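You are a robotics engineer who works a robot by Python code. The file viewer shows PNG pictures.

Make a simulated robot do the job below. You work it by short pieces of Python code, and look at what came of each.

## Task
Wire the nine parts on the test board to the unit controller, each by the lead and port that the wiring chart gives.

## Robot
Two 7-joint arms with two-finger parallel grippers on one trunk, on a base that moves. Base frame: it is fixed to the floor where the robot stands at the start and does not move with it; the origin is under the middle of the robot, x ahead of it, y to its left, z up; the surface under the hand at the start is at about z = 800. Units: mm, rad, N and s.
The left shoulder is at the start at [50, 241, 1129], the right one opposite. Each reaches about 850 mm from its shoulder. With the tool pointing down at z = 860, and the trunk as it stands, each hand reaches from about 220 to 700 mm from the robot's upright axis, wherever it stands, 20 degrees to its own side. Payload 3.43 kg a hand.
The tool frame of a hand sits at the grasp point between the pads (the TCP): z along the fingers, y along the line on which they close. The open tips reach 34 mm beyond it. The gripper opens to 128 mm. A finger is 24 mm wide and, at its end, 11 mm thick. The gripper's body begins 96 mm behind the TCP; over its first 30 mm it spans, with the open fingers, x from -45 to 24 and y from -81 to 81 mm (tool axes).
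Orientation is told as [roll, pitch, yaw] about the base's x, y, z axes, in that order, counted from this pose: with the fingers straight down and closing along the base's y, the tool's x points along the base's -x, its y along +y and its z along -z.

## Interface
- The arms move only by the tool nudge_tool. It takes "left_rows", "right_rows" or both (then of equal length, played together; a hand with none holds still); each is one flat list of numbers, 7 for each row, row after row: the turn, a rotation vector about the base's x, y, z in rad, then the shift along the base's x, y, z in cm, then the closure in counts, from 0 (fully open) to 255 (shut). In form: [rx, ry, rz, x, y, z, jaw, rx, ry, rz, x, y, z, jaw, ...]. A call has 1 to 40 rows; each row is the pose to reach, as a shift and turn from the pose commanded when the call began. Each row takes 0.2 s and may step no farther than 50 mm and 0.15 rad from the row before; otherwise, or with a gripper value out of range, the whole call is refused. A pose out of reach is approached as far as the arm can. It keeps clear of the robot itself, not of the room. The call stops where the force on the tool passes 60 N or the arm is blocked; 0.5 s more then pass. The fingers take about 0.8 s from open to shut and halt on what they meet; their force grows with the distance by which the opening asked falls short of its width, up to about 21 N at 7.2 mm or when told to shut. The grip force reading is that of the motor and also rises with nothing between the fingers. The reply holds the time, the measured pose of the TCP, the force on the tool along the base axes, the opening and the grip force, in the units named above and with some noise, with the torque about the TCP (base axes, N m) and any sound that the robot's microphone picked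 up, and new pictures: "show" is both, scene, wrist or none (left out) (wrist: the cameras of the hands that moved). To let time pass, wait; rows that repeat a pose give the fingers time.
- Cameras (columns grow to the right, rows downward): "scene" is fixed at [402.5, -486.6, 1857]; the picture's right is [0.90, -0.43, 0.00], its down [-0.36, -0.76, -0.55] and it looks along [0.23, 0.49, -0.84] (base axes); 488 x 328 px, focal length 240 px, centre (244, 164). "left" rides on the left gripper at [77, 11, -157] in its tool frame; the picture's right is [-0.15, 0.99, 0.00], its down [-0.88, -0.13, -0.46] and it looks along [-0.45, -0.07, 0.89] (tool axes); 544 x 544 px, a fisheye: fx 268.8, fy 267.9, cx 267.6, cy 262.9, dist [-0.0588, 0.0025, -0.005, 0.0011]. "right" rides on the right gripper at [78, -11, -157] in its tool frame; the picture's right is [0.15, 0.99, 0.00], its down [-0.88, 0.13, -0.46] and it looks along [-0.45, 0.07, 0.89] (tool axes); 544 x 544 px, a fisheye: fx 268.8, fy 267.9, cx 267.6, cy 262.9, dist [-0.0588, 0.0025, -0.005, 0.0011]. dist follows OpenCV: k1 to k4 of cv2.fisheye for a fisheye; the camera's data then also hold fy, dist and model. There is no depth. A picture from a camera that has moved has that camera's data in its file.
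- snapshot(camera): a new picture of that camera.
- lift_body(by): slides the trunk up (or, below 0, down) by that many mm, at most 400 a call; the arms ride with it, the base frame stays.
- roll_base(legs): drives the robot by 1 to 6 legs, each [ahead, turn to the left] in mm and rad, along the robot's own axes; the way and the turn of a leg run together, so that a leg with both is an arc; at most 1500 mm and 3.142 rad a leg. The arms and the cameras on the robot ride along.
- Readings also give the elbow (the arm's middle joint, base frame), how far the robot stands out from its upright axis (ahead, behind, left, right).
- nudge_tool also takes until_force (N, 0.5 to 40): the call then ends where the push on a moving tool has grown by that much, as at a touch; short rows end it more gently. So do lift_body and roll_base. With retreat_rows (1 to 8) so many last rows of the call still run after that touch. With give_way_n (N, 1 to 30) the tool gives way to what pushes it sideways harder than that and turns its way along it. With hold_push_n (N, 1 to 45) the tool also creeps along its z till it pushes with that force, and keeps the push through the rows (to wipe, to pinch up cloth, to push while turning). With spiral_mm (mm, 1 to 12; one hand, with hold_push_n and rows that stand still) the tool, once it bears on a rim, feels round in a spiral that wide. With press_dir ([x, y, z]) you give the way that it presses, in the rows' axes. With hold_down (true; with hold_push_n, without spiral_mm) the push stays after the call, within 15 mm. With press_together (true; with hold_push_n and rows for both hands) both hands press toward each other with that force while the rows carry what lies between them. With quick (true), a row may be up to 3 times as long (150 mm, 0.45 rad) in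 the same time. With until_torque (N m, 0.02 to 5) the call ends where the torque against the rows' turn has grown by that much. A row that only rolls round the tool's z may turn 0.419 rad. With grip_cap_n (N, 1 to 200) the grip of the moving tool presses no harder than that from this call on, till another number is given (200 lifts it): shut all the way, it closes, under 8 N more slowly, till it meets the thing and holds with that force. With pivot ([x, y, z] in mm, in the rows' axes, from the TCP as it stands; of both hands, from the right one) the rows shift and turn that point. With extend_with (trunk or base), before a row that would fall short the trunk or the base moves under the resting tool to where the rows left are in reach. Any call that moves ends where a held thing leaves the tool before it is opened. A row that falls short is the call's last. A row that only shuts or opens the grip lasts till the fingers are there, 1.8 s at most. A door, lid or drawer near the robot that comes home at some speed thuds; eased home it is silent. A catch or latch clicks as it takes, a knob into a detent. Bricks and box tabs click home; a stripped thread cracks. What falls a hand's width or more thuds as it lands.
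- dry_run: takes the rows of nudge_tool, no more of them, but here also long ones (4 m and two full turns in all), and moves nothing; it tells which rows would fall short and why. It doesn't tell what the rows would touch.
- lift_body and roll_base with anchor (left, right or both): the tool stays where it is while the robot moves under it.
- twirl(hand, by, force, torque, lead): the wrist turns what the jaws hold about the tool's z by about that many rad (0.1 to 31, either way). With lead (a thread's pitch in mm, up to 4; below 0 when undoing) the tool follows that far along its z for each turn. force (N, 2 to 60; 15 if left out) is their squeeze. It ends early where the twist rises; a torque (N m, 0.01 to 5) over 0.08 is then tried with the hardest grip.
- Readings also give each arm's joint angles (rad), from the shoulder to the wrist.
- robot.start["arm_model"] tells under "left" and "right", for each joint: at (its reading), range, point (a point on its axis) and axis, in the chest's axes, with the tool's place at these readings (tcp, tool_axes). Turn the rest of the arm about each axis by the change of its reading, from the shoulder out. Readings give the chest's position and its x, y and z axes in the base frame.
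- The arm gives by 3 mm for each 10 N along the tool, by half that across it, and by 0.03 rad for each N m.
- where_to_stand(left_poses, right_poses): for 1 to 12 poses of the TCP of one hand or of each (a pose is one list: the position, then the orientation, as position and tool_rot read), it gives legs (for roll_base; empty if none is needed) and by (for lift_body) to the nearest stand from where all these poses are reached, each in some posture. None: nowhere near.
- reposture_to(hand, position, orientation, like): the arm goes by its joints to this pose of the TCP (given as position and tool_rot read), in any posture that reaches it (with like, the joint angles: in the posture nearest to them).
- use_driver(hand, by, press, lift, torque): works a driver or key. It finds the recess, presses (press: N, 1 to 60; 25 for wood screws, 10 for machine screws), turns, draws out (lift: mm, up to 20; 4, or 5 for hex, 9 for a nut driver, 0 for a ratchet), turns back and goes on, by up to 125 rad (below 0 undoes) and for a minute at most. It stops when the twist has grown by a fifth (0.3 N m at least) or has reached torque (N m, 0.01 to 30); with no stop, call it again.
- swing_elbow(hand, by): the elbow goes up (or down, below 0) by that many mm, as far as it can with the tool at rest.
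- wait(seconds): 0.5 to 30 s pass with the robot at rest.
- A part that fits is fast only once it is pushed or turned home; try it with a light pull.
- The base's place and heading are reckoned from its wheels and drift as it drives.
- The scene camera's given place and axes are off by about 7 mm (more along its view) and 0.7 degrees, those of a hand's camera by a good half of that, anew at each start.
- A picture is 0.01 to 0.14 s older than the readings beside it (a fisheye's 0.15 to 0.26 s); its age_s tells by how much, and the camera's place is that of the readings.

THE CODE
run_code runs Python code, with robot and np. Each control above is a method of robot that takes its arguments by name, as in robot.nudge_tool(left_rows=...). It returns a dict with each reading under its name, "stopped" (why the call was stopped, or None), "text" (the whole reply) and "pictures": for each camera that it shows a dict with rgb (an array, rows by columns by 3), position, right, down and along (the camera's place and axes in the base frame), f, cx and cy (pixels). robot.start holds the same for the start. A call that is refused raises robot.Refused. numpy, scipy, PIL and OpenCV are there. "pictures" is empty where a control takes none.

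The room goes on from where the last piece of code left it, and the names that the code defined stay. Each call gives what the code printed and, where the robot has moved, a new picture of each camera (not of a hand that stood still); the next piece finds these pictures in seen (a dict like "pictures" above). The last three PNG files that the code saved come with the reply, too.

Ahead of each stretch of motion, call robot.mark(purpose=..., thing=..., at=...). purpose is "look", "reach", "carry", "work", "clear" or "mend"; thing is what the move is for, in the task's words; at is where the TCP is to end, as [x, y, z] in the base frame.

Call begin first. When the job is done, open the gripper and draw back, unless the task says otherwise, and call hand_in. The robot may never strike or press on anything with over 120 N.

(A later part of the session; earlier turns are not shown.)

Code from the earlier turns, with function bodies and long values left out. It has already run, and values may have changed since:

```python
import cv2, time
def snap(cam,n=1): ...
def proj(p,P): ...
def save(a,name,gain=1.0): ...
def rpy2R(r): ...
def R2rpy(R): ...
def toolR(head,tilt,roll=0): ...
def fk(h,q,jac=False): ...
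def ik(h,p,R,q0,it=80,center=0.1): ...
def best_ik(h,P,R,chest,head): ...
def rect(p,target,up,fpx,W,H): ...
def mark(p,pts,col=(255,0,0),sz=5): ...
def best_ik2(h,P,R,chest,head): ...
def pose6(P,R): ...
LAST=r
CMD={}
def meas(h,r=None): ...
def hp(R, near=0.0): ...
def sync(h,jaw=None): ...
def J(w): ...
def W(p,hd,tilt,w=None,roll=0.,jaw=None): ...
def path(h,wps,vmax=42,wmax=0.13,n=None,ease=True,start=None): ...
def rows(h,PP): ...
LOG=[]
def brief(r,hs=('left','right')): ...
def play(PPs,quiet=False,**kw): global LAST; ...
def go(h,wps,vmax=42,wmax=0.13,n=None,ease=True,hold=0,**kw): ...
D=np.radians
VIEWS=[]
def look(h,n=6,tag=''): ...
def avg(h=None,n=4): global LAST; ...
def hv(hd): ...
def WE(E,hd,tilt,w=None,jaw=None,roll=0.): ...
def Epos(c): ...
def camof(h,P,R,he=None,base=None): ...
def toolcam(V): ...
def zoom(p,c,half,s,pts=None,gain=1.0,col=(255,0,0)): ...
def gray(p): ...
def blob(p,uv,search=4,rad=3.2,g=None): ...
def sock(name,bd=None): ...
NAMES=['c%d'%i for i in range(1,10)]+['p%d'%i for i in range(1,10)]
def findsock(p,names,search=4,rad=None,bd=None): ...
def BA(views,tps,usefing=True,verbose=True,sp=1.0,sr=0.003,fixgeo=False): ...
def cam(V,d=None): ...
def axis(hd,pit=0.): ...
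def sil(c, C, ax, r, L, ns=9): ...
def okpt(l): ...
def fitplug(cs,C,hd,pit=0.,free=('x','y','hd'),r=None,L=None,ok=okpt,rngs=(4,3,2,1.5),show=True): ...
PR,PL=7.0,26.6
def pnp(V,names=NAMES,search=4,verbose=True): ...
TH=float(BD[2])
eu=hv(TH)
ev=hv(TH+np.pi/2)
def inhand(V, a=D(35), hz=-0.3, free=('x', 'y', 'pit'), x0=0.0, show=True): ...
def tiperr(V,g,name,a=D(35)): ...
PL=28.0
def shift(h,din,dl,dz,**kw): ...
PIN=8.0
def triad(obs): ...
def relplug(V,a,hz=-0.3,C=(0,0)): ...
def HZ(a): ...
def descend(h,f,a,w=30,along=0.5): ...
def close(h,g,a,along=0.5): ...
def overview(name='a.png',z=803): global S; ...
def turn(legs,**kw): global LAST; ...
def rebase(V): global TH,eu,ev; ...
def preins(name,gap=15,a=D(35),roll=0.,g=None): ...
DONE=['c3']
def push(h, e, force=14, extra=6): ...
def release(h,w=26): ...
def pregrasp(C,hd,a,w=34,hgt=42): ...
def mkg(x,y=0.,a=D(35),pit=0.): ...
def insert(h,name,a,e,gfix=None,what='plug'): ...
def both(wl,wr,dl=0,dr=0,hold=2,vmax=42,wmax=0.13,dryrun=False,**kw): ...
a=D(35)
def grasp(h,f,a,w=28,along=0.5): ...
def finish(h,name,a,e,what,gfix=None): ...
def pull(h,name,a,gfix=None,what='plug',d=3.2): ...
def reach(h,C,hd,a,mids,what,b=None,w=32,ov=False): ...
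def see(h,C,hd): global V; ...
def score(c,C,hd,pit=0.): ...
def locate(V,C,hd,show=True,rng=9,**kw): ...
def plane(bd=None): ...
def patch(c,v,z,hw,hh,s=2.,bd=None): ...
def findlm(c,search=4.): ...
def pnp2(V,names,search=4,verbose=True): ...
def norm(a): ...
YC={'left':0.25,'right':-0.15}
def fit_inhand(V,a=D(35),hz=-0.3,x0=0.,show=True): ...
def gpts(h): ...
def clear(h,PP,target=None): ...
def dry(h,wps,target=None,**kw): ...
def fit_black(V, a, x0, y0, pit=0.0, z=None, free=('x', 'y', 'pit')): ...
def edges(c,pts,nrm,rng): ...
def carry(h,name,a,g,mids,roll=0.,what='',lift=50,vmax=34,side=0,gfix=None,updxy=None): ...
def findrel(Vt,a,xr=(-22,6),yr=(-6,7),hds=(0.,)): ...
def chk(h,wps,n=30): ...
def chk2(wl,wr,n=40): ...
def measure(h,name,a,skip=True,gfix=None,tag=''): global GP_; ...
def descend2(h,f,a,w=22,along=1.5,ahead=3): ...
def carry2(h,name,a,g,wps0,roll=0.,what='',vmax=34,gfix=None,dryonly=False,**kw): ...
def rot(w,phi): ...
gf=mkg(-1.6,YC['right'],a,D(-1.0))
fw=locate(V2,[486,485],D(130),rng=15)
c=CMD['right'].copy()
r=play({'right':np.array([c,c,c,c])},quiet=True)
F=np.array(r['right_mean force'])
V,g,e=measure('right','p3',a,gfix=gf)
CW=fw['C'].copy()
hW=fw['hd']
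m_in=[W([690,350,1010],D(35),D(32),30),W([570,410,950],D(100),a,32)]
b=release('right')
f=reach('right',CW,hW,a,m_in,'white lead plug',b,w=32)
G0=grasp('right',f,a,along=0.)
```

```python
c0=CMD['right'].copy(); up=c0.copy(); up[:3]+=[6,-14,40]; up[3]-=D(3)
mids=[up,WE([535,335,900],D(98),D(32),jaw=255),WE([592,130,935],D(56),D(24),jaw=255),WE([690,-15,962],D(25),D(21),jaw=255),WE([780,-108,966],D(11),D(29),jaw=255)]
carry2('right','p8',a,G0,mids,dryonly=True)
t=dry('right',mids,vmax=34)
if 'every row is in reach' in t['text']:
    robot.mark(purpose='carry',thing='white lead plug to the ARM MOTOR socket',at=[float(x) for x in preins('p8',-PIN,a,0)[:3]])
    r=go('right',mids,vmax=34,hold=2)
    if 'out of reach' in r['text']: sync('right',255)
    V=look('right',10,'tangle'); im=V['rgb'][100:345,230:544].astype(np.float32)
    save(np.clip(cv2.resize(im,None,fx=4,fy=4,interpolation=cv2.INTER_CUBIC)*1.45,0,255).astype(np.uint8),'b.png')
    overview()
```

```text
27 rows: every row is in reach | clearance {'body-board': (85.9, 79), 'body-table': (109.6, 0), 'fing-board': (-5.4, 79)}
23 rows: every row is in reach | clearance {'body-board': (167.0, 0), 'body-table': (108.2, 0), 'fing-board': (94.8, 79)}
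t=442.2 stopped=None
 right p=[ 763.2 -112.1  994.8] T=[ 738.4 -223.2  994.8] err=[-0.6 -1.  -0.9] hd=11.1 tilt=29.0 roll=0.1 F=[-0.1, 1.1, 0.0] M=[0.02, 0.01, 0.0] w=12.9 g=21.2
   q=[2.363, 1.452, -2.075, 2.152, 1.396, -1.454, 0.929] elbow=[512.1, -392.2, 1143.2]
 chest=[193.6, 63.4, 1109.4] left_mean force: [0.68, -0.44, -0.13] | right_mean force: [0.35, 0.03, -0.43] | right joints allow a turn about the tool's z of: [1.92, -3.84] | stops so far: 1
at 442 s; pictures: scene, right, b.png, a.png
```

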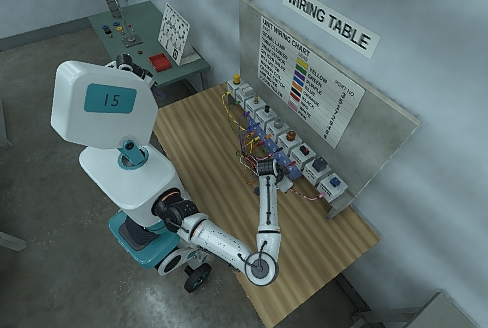

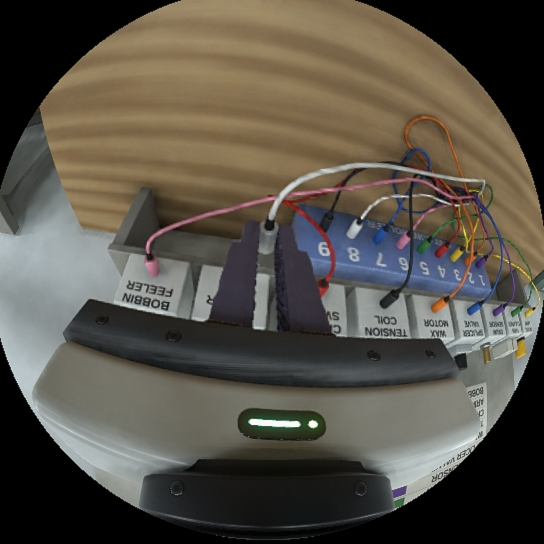

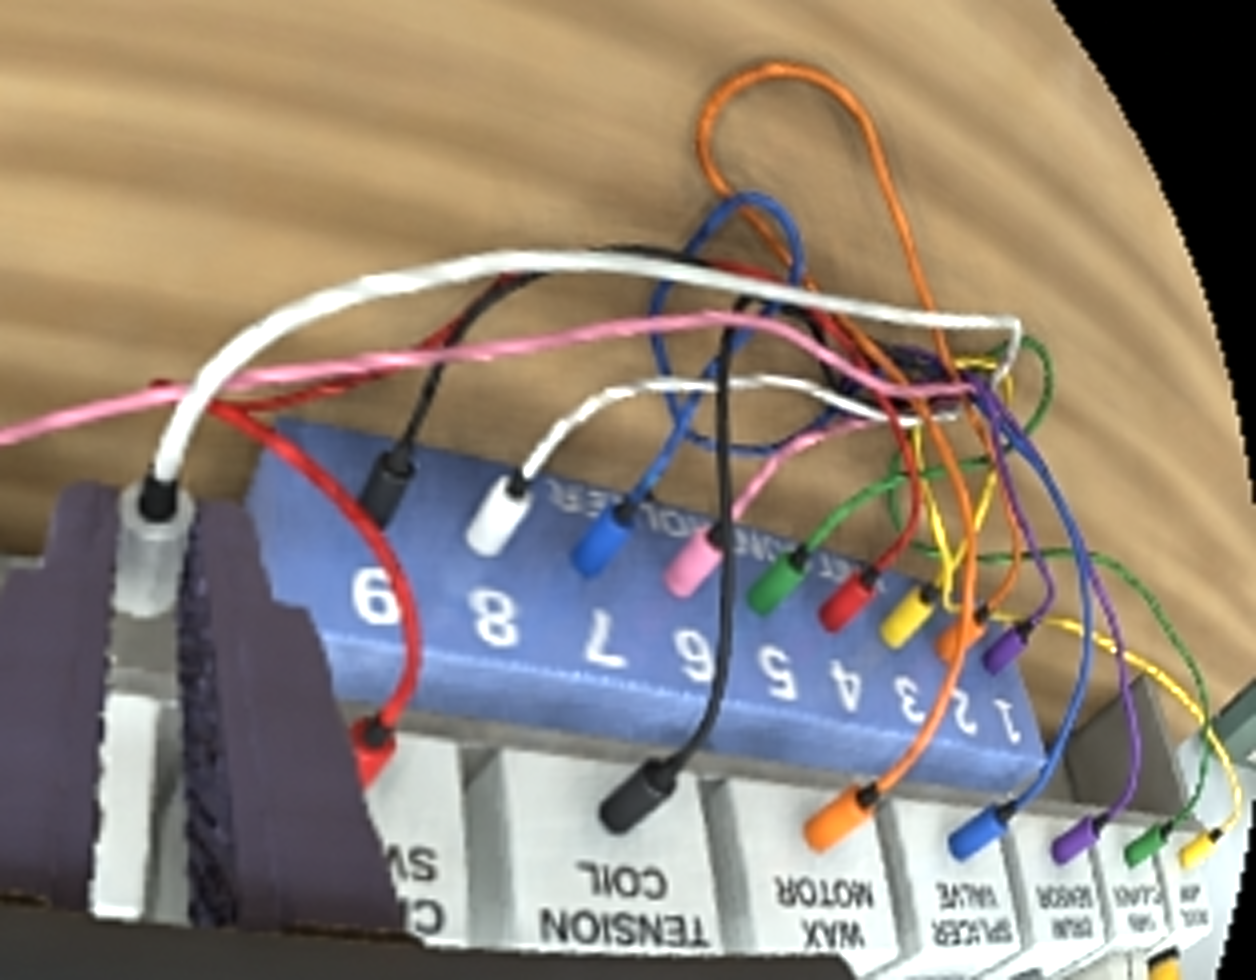

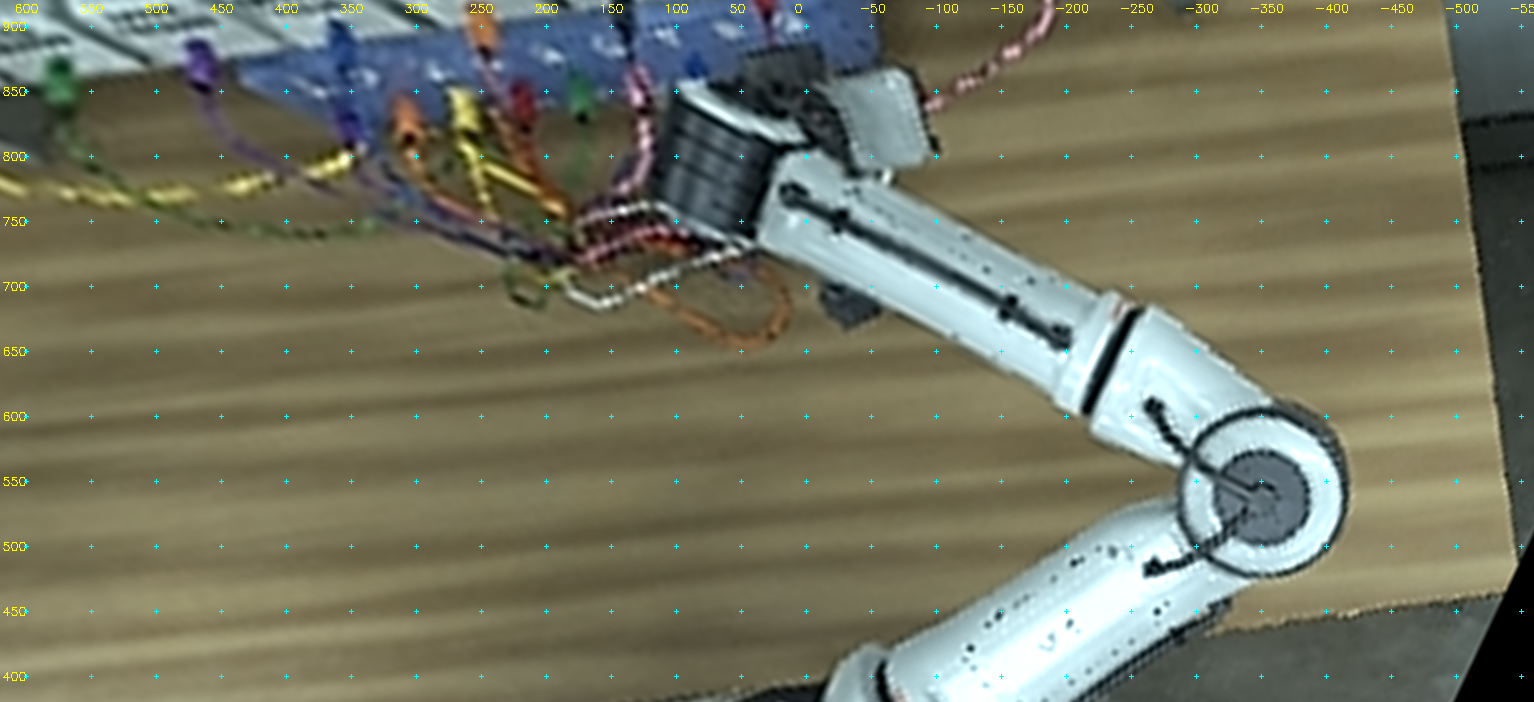

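```python
g0=mkg(G0['x'],0,a)
m2=preins('p8',50,a,0,g0); m2[2]+=7
wps=[m2,preins('p8',26,a,0,g0),preins('p8',12,a,0,g0)]
t=dry('right',wps+[preins('p8',-17,a,0,g0)],vmax=12,target='p8')
if 'every row is in reach' in t['text']:
    r=go('right',wps,vmax=12,hold=2,until_force=3)
    if not r['stopped']:
        V,g,e=measure('right','p8',a,skip=False)
        c=cam(V); im=zoom(c,(268,245),60,8,proj(c,[sock(n) for n in NAMES]),1.3); save(np.hstack([im,np.vstack([g['im'],g['im']*0])]),'c.png')
```

```text
11 rows: every row is in reach | clearance {'body-board': (85.9, 79), 'body-table': (244.6, 48), 'fing-board': (-5.4, 79)}
t=446.4 stopped=None
 right p=[ 838.4 -122.7  979.7] T=[ 811.2 -244.8  979.7] err=[ 2.7 -1.1 -0.1] hd=8.4 tilt=34.9 roll=-0.1 F=[-0.4, 0.5, -0.6] M=[0.02, -0.03, 0.01] w=12.8 g=21.2
   q=[2.241, 1.396, -2.096, 1.977, 1.255, -1.258, 0.906] elbow=[525.9, -379.5, 1144.1]
 chest=[193.6, 63.5, 1109.4] left_mean force: [-0.12, 0.18, 0.17] | right_mean force: [0.18, 0.36, -0.47] | right joints allow a turn about the tool's z of: [2.094, -3.84] | stops so far: 1
in hand {'x': -0.26, 'y': -0.12, 'z': -0.28, 'hd': 0.0, 'pit': 1.36, 'rms': 0.37} tip [21.74 -0.12  0.24]
 marks p8 d2 d3 d4 l5 d6 l6 d7 l7 d8 d9 l9 rms 0.10 dv [-1.59   0.025  0.001  0.002 -0.    -0.006]
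tip - socket (in, left, up) [-10.79  -1.64   0.4 ] axis yaw/pitch deg [-0.4  1.3]
at 446 s; pictures: scene, right, c.png
```

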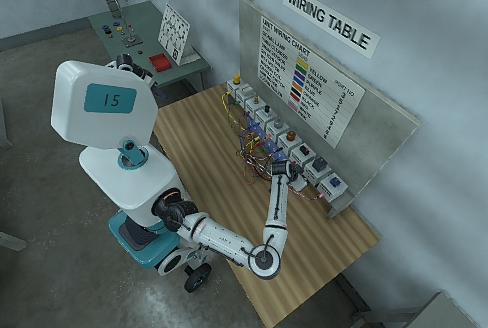

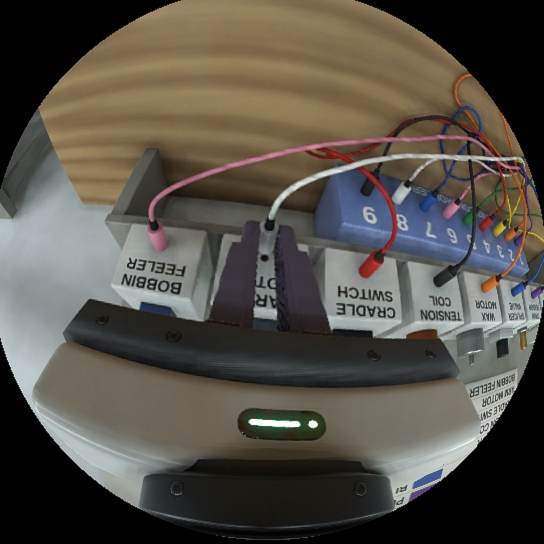

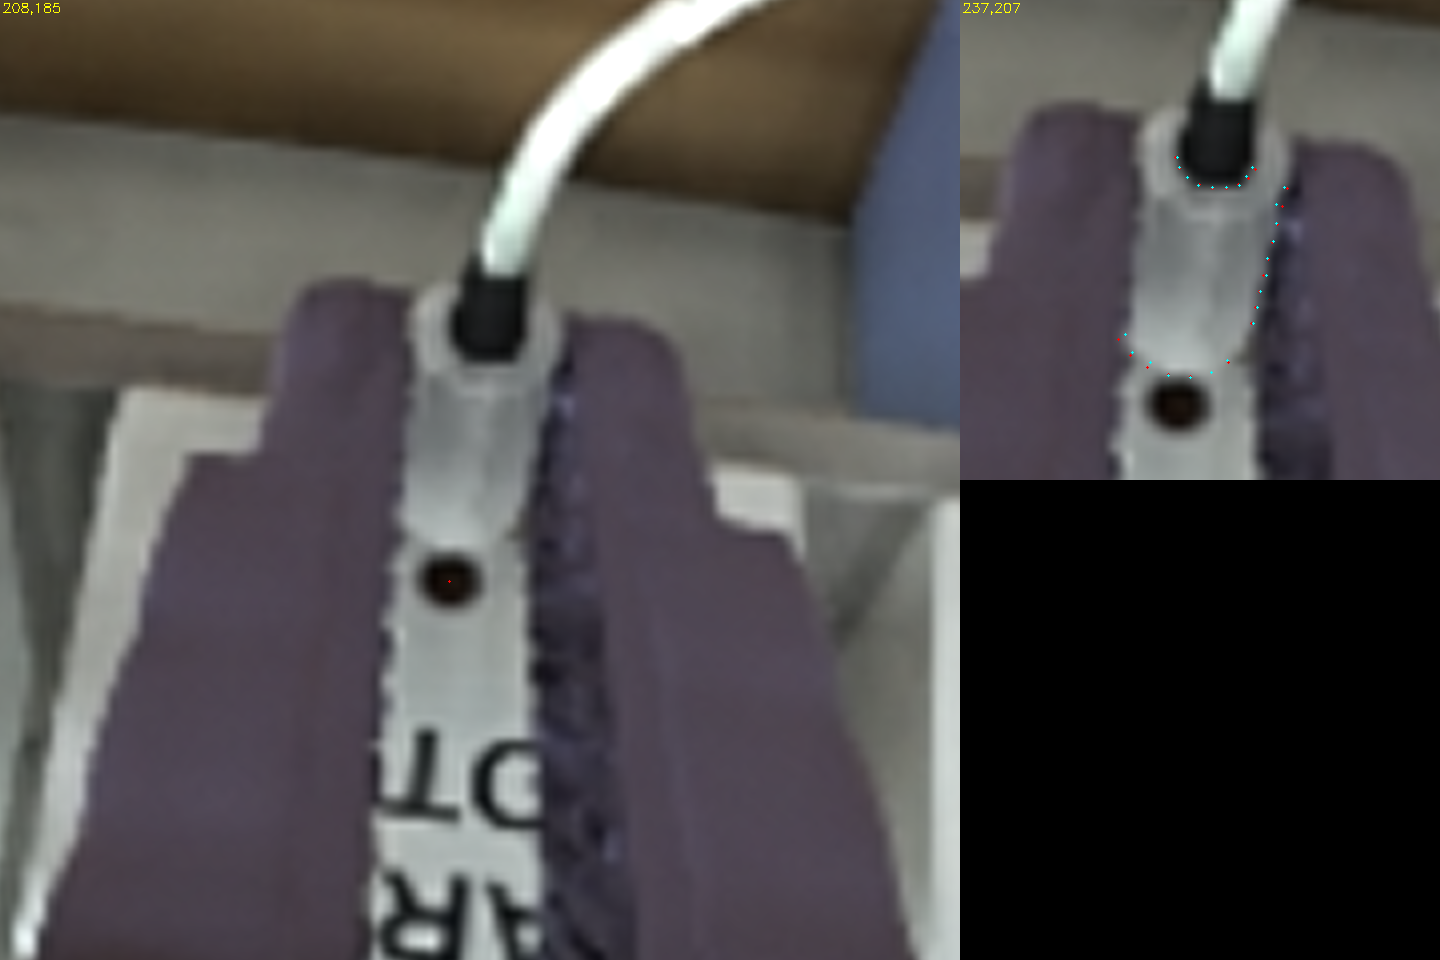

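```python
gf=mkg(-0.5,YC['right'],a,D(0.4)); e=tiperr(V,gf,'p8',a)
V,g,e,sn=insert('right','p8',a,e,gf,'white lead plug in the ARM MOTOR socket')
if sn and e[0]>6.5:
    V,g,e=pull('right','p8',a,gf,'white lead plug',d=4.0)
    if e[0]>6.5: DONE.append('p8'); print(DONE)
g2=fit_inhand(V,a,HZ(a),x0=-0.5)
c=cam(V); save(zoom(c,(268,245),40,10,proj(c,[sock(n) for n in NAMES]),1.4),'c.png')
```

```text
tip - socket (in, left, up) [-11.03  -1.65   0.03] axis yaw/pitch deg [-0.4  0.3]
 marks d2 d3 d4 l5 d6 l6 d7 l7 d8 d9 l9 rms 0.14 dv [-1.428 -0.275  0.523  0.001 -0.    -0.007]
tip - socket (in, left, up) [-3.87  0.54  0.36] axis yaw/pitch deg [-0.4  0.3]
t=451.1 stopped=stopped in row 14 (right hand): the force on the tool changed by as much as was asked; the commanded pose now lies on the row's line, as far along as the tool got
 right p=[ 857.5 -117.7  979.7] T=[ 830.8 -242.7  979.7] err=[-5.9 -1.4  0.3] hd=8.3 tilt=34.1 roll=-0.1 F=[-2.9, -1.0, -0.2] M=[-0.01, 0.11, -0.03] w=12.8 g=20.5
   q=[2.203, 1.333, -2.082, 1.885, 1.29, -1.227, 0.878] elbow=[537.0, -370.5, 1155.5]
 chest=[193.4, 63.4, 1109.4] right joints allow a turn about the tool's z of: [2.094, -3.84] | heard: snap | stops so far: 1 | stopped in row 14 (right hand): the force on the tool changed by as much as was asked; the commanded pose now lies on the row's line, as far along as the tool got
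 marks d2 d3 d4 l5 d6 l6 d7 l7 d9 l9 rms 0.09 dv [-1.391 -0.414  0.178  0.002  0.001 -0.007]
tip - socket (in, left, up) [ 8.33 -0.08 -0.36] axis yaw/pitch deg [-0.6 -0.5]
pull: force along pin 4.7 N, side 0.2, up -2.8 []
 marks d2 d3 d4 l5 d6 l6 d7 l7 d9 l9 rms 0.08 dv [-1.444 -0.423  0.211  0.003  0.001 -0.005]
tip - socket (in, left, up) [ 8.25 -0.07 -0.27] axis yaw/pitch deg [-0.6  0.3]
['c3', 'p1', 'c9', 'c7', 'c6', 'c8', 'c5', 'c1', 'p2', 'p6', 'c4', 'c2', 'p5', 'p7', 'p4', 'p9', 'p3', 'p8']
in hand {'x': -0.5, 'y': -0.09, 'z': -0.28, 'hd': 0.0, 'pit': 1.41, 'rms': 0.31} tip [21.5  -0.09  0.26]
at 452 s; pictures: scene, right, c.png
```

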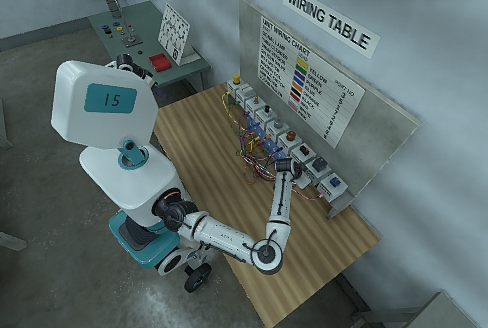

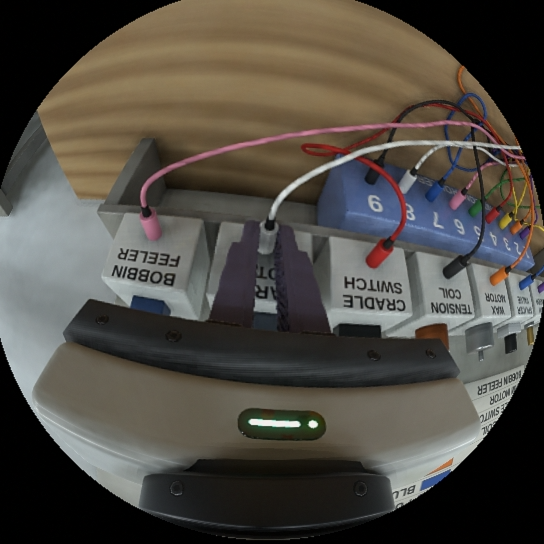

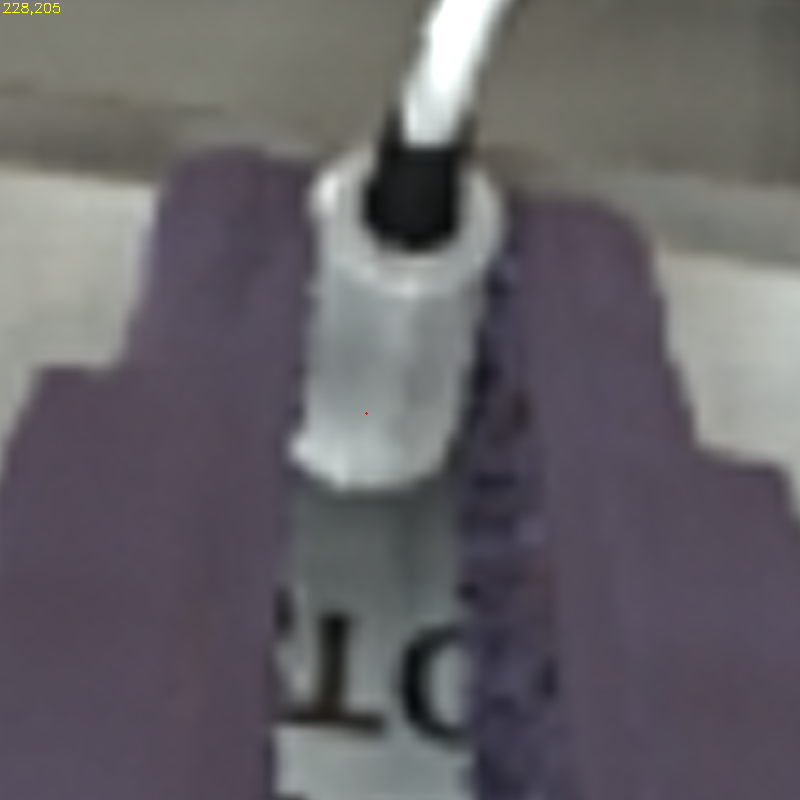

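```python
b=release('right')
wps=[b,W([770,-80,1045],TH,D(33),40),W([680,110,1080],D(10),D(32),60)]
t=dry('right',wps)
if 'every row is in reach' in t['text']:
    robot.mark(purpose='clear',thing='draw back from the board',at=[680.,110.,1080.])
    r=go('right',wps,hold=2)
    V=look('right',12,'final'); pnp2(V,[],search=6)
    im=V['rgb'].astype(np.float32)[::-1,::-1][200:480]
    save(np.clip(cv2.resize(im,None,fx=3,fy=3,interpolation=cv2.INTER_CUBIC)*1.35,0,255).astype(np.uint8),'b.png')
    overview()
```

```text
opened 26.1 [-0.7, -0.9, -0.6]
11 rows: every row is in reach | clearance {'body-board': (122.7, 0), 'body-table': (247.9, 0), 'fing-board': (3.6, 0)}
t=455.8 stopped=None
 right p=[ 677.3  109.8 1078.9] T=[ 686.1    8.9 1078.9] err=[-2.7 -0.2 -1.1] hd=9.9 tilt=31.7 roll=0.0 F=[0.5, 0.1, 0.1] M=[0.0, 0.03, -0.02] w=59.7 g=0.0
   q=[2.334, 0.651, -1.831, 2.035, 1.648, -1.518, 1.58] elbow=[586.3, -211.0, 1286.0]
 chest=[193.1, 62.9, 1109.1] left_mean force: [0.22, -0.02, -0.48] | right_mean force: [-0.44, -0.16, 0.15] | right joints allow a turn about the tool's z of: [1.396, -4.538] | stops so far: 1
dv [ 2.0449  2.6912  1.4629 -0.002  -0.0001 -0.0091] {'d1': [-0.37, -0.19], 'l1': [0.18, 0.07], 'l2': [-0.4, -0.03], 'd3': [0.33, 0.04], 'l3': [-0.24, -0.0], 'd4': [0.18, -0.07], 'd5': [0.17, 0.05], 'l5': [0.1, 0.06], 'd6': [-0.05, -0.01], 'd7': [0.07, 0.04], 'l7': [-0.17, 0.07], 'd8': [0.01, -0.02], 'l8': [-0.08, -0.08], 'd9': [0.08, 0.02], 'l9': [-0.08, 0.06]}
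at 456 s; pictures: scene, right, b.png, a.png
```

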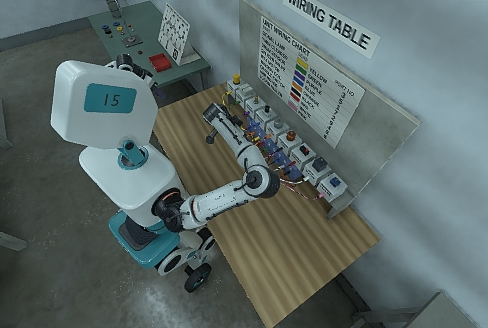

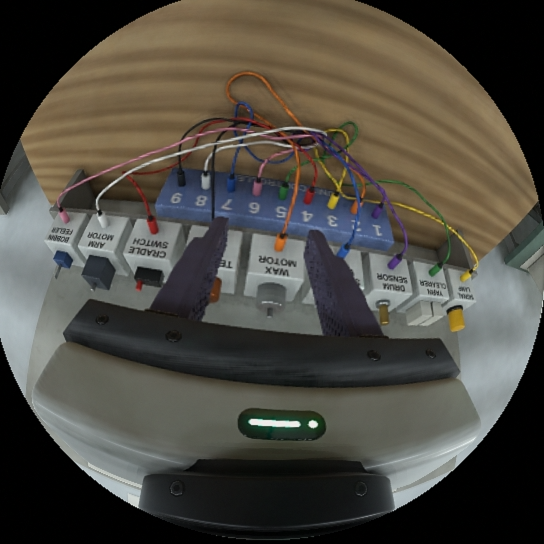

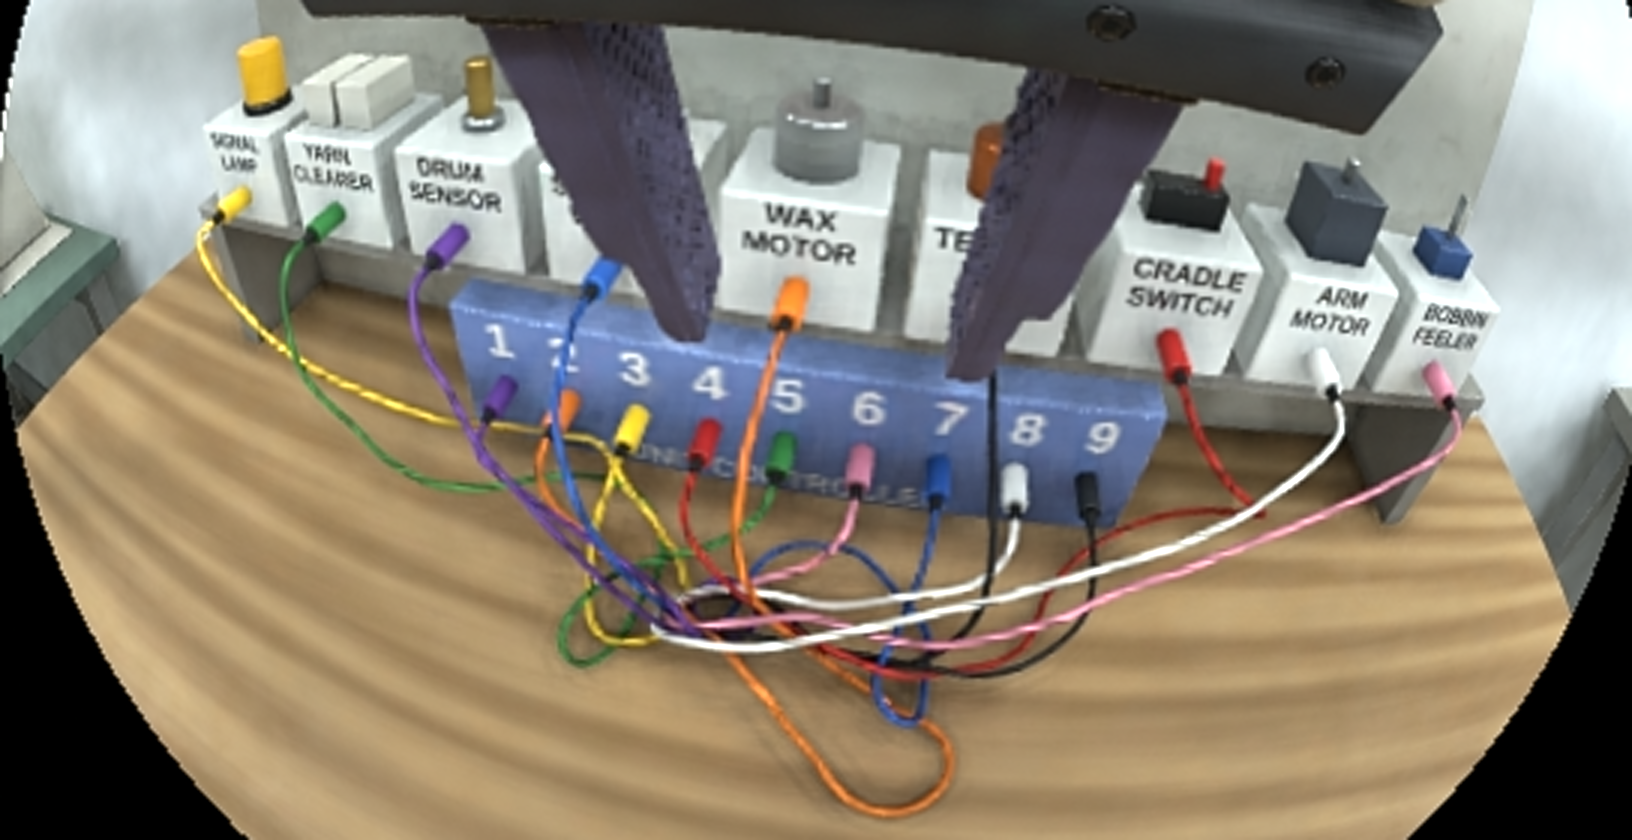

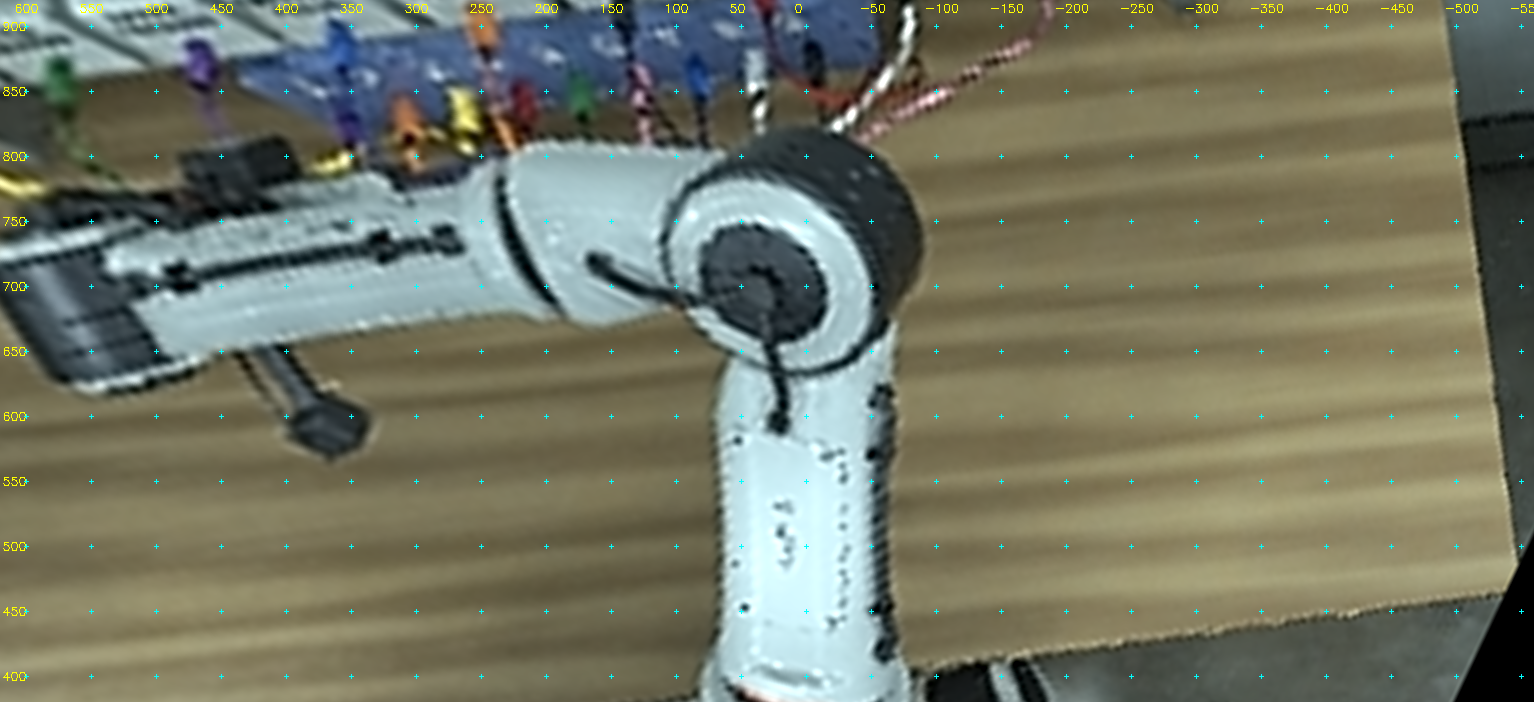

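```python
c=cam(V); tiles=[]
Vp=[v for v in VIEWS if v['tag']=='p8' and v['hand']=='right'][-1]
for n in NAMES:
    cc=cam(Vp) if n=='p6' else c
    C=sock(n)-eu*PL/2; pts_,_,_=sil(cc,C,eu,PR,PL)
    t=zoom(cc,proj(cc,C),17 ,5,proj(cc,pts_),1.4); cv2.putText(t,n,(4,160),0,0.6,(255,255,0),2); tiles.append(t)
save(np.vstack([np.hstack(tiles[9:]),np.hstack(tiles[:9])]),'b.png')
S=snap('scene',16); im=S['rgb'][5:225,215:380].astype(np.float32)
save(np.clip(cv2.resize(im,None,fx=6,fy=6,interpolation=cv2.INTER_CUBIC)*1.4,0,255).astype(np.uint8),'a.png')
print([l for r_ in LOG[-60:] for l in r_['text'].split('\n') if 'heard' in l]); print(LAST['left_grip_width'],LAST['right_grip_width'])
```

```text
['heard: snap', 'heard: snap', 'heard: snap', 'heard: snap', 'heard: snap', 'heard: snap']
31.7 59.7
at 456 s; pictures: b.png, a.png
```

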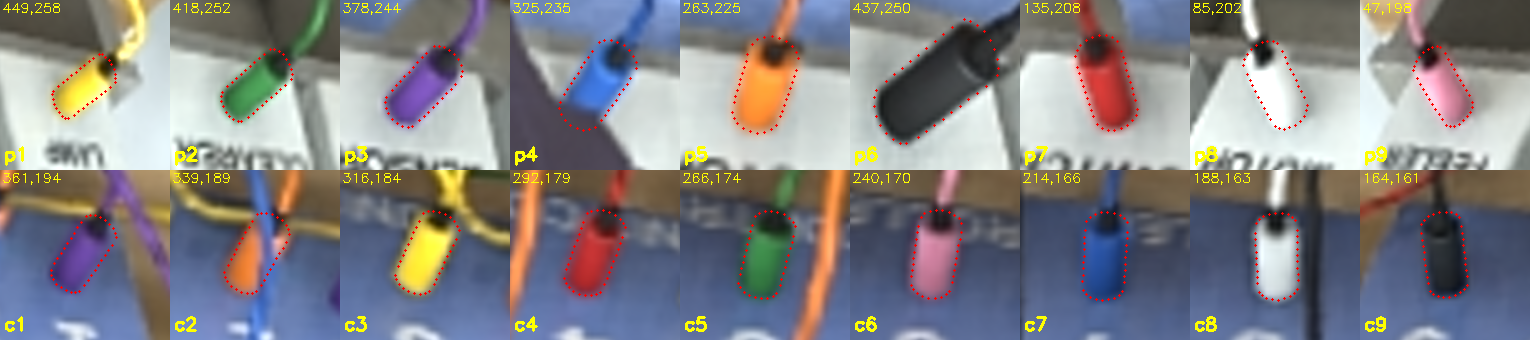

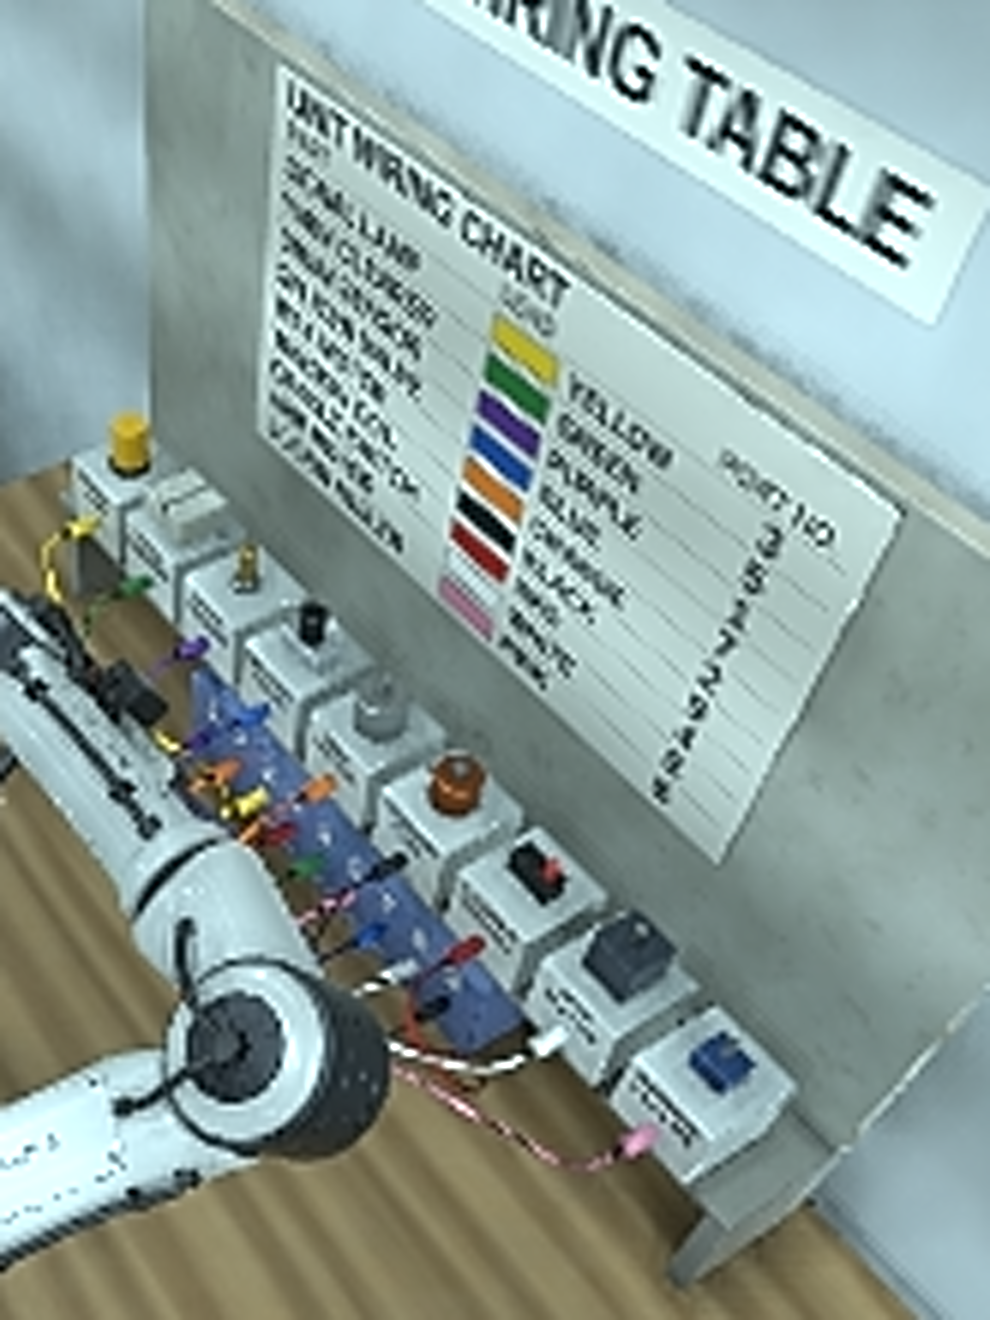

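Request:
hand_in()

```text
Handed in.
```

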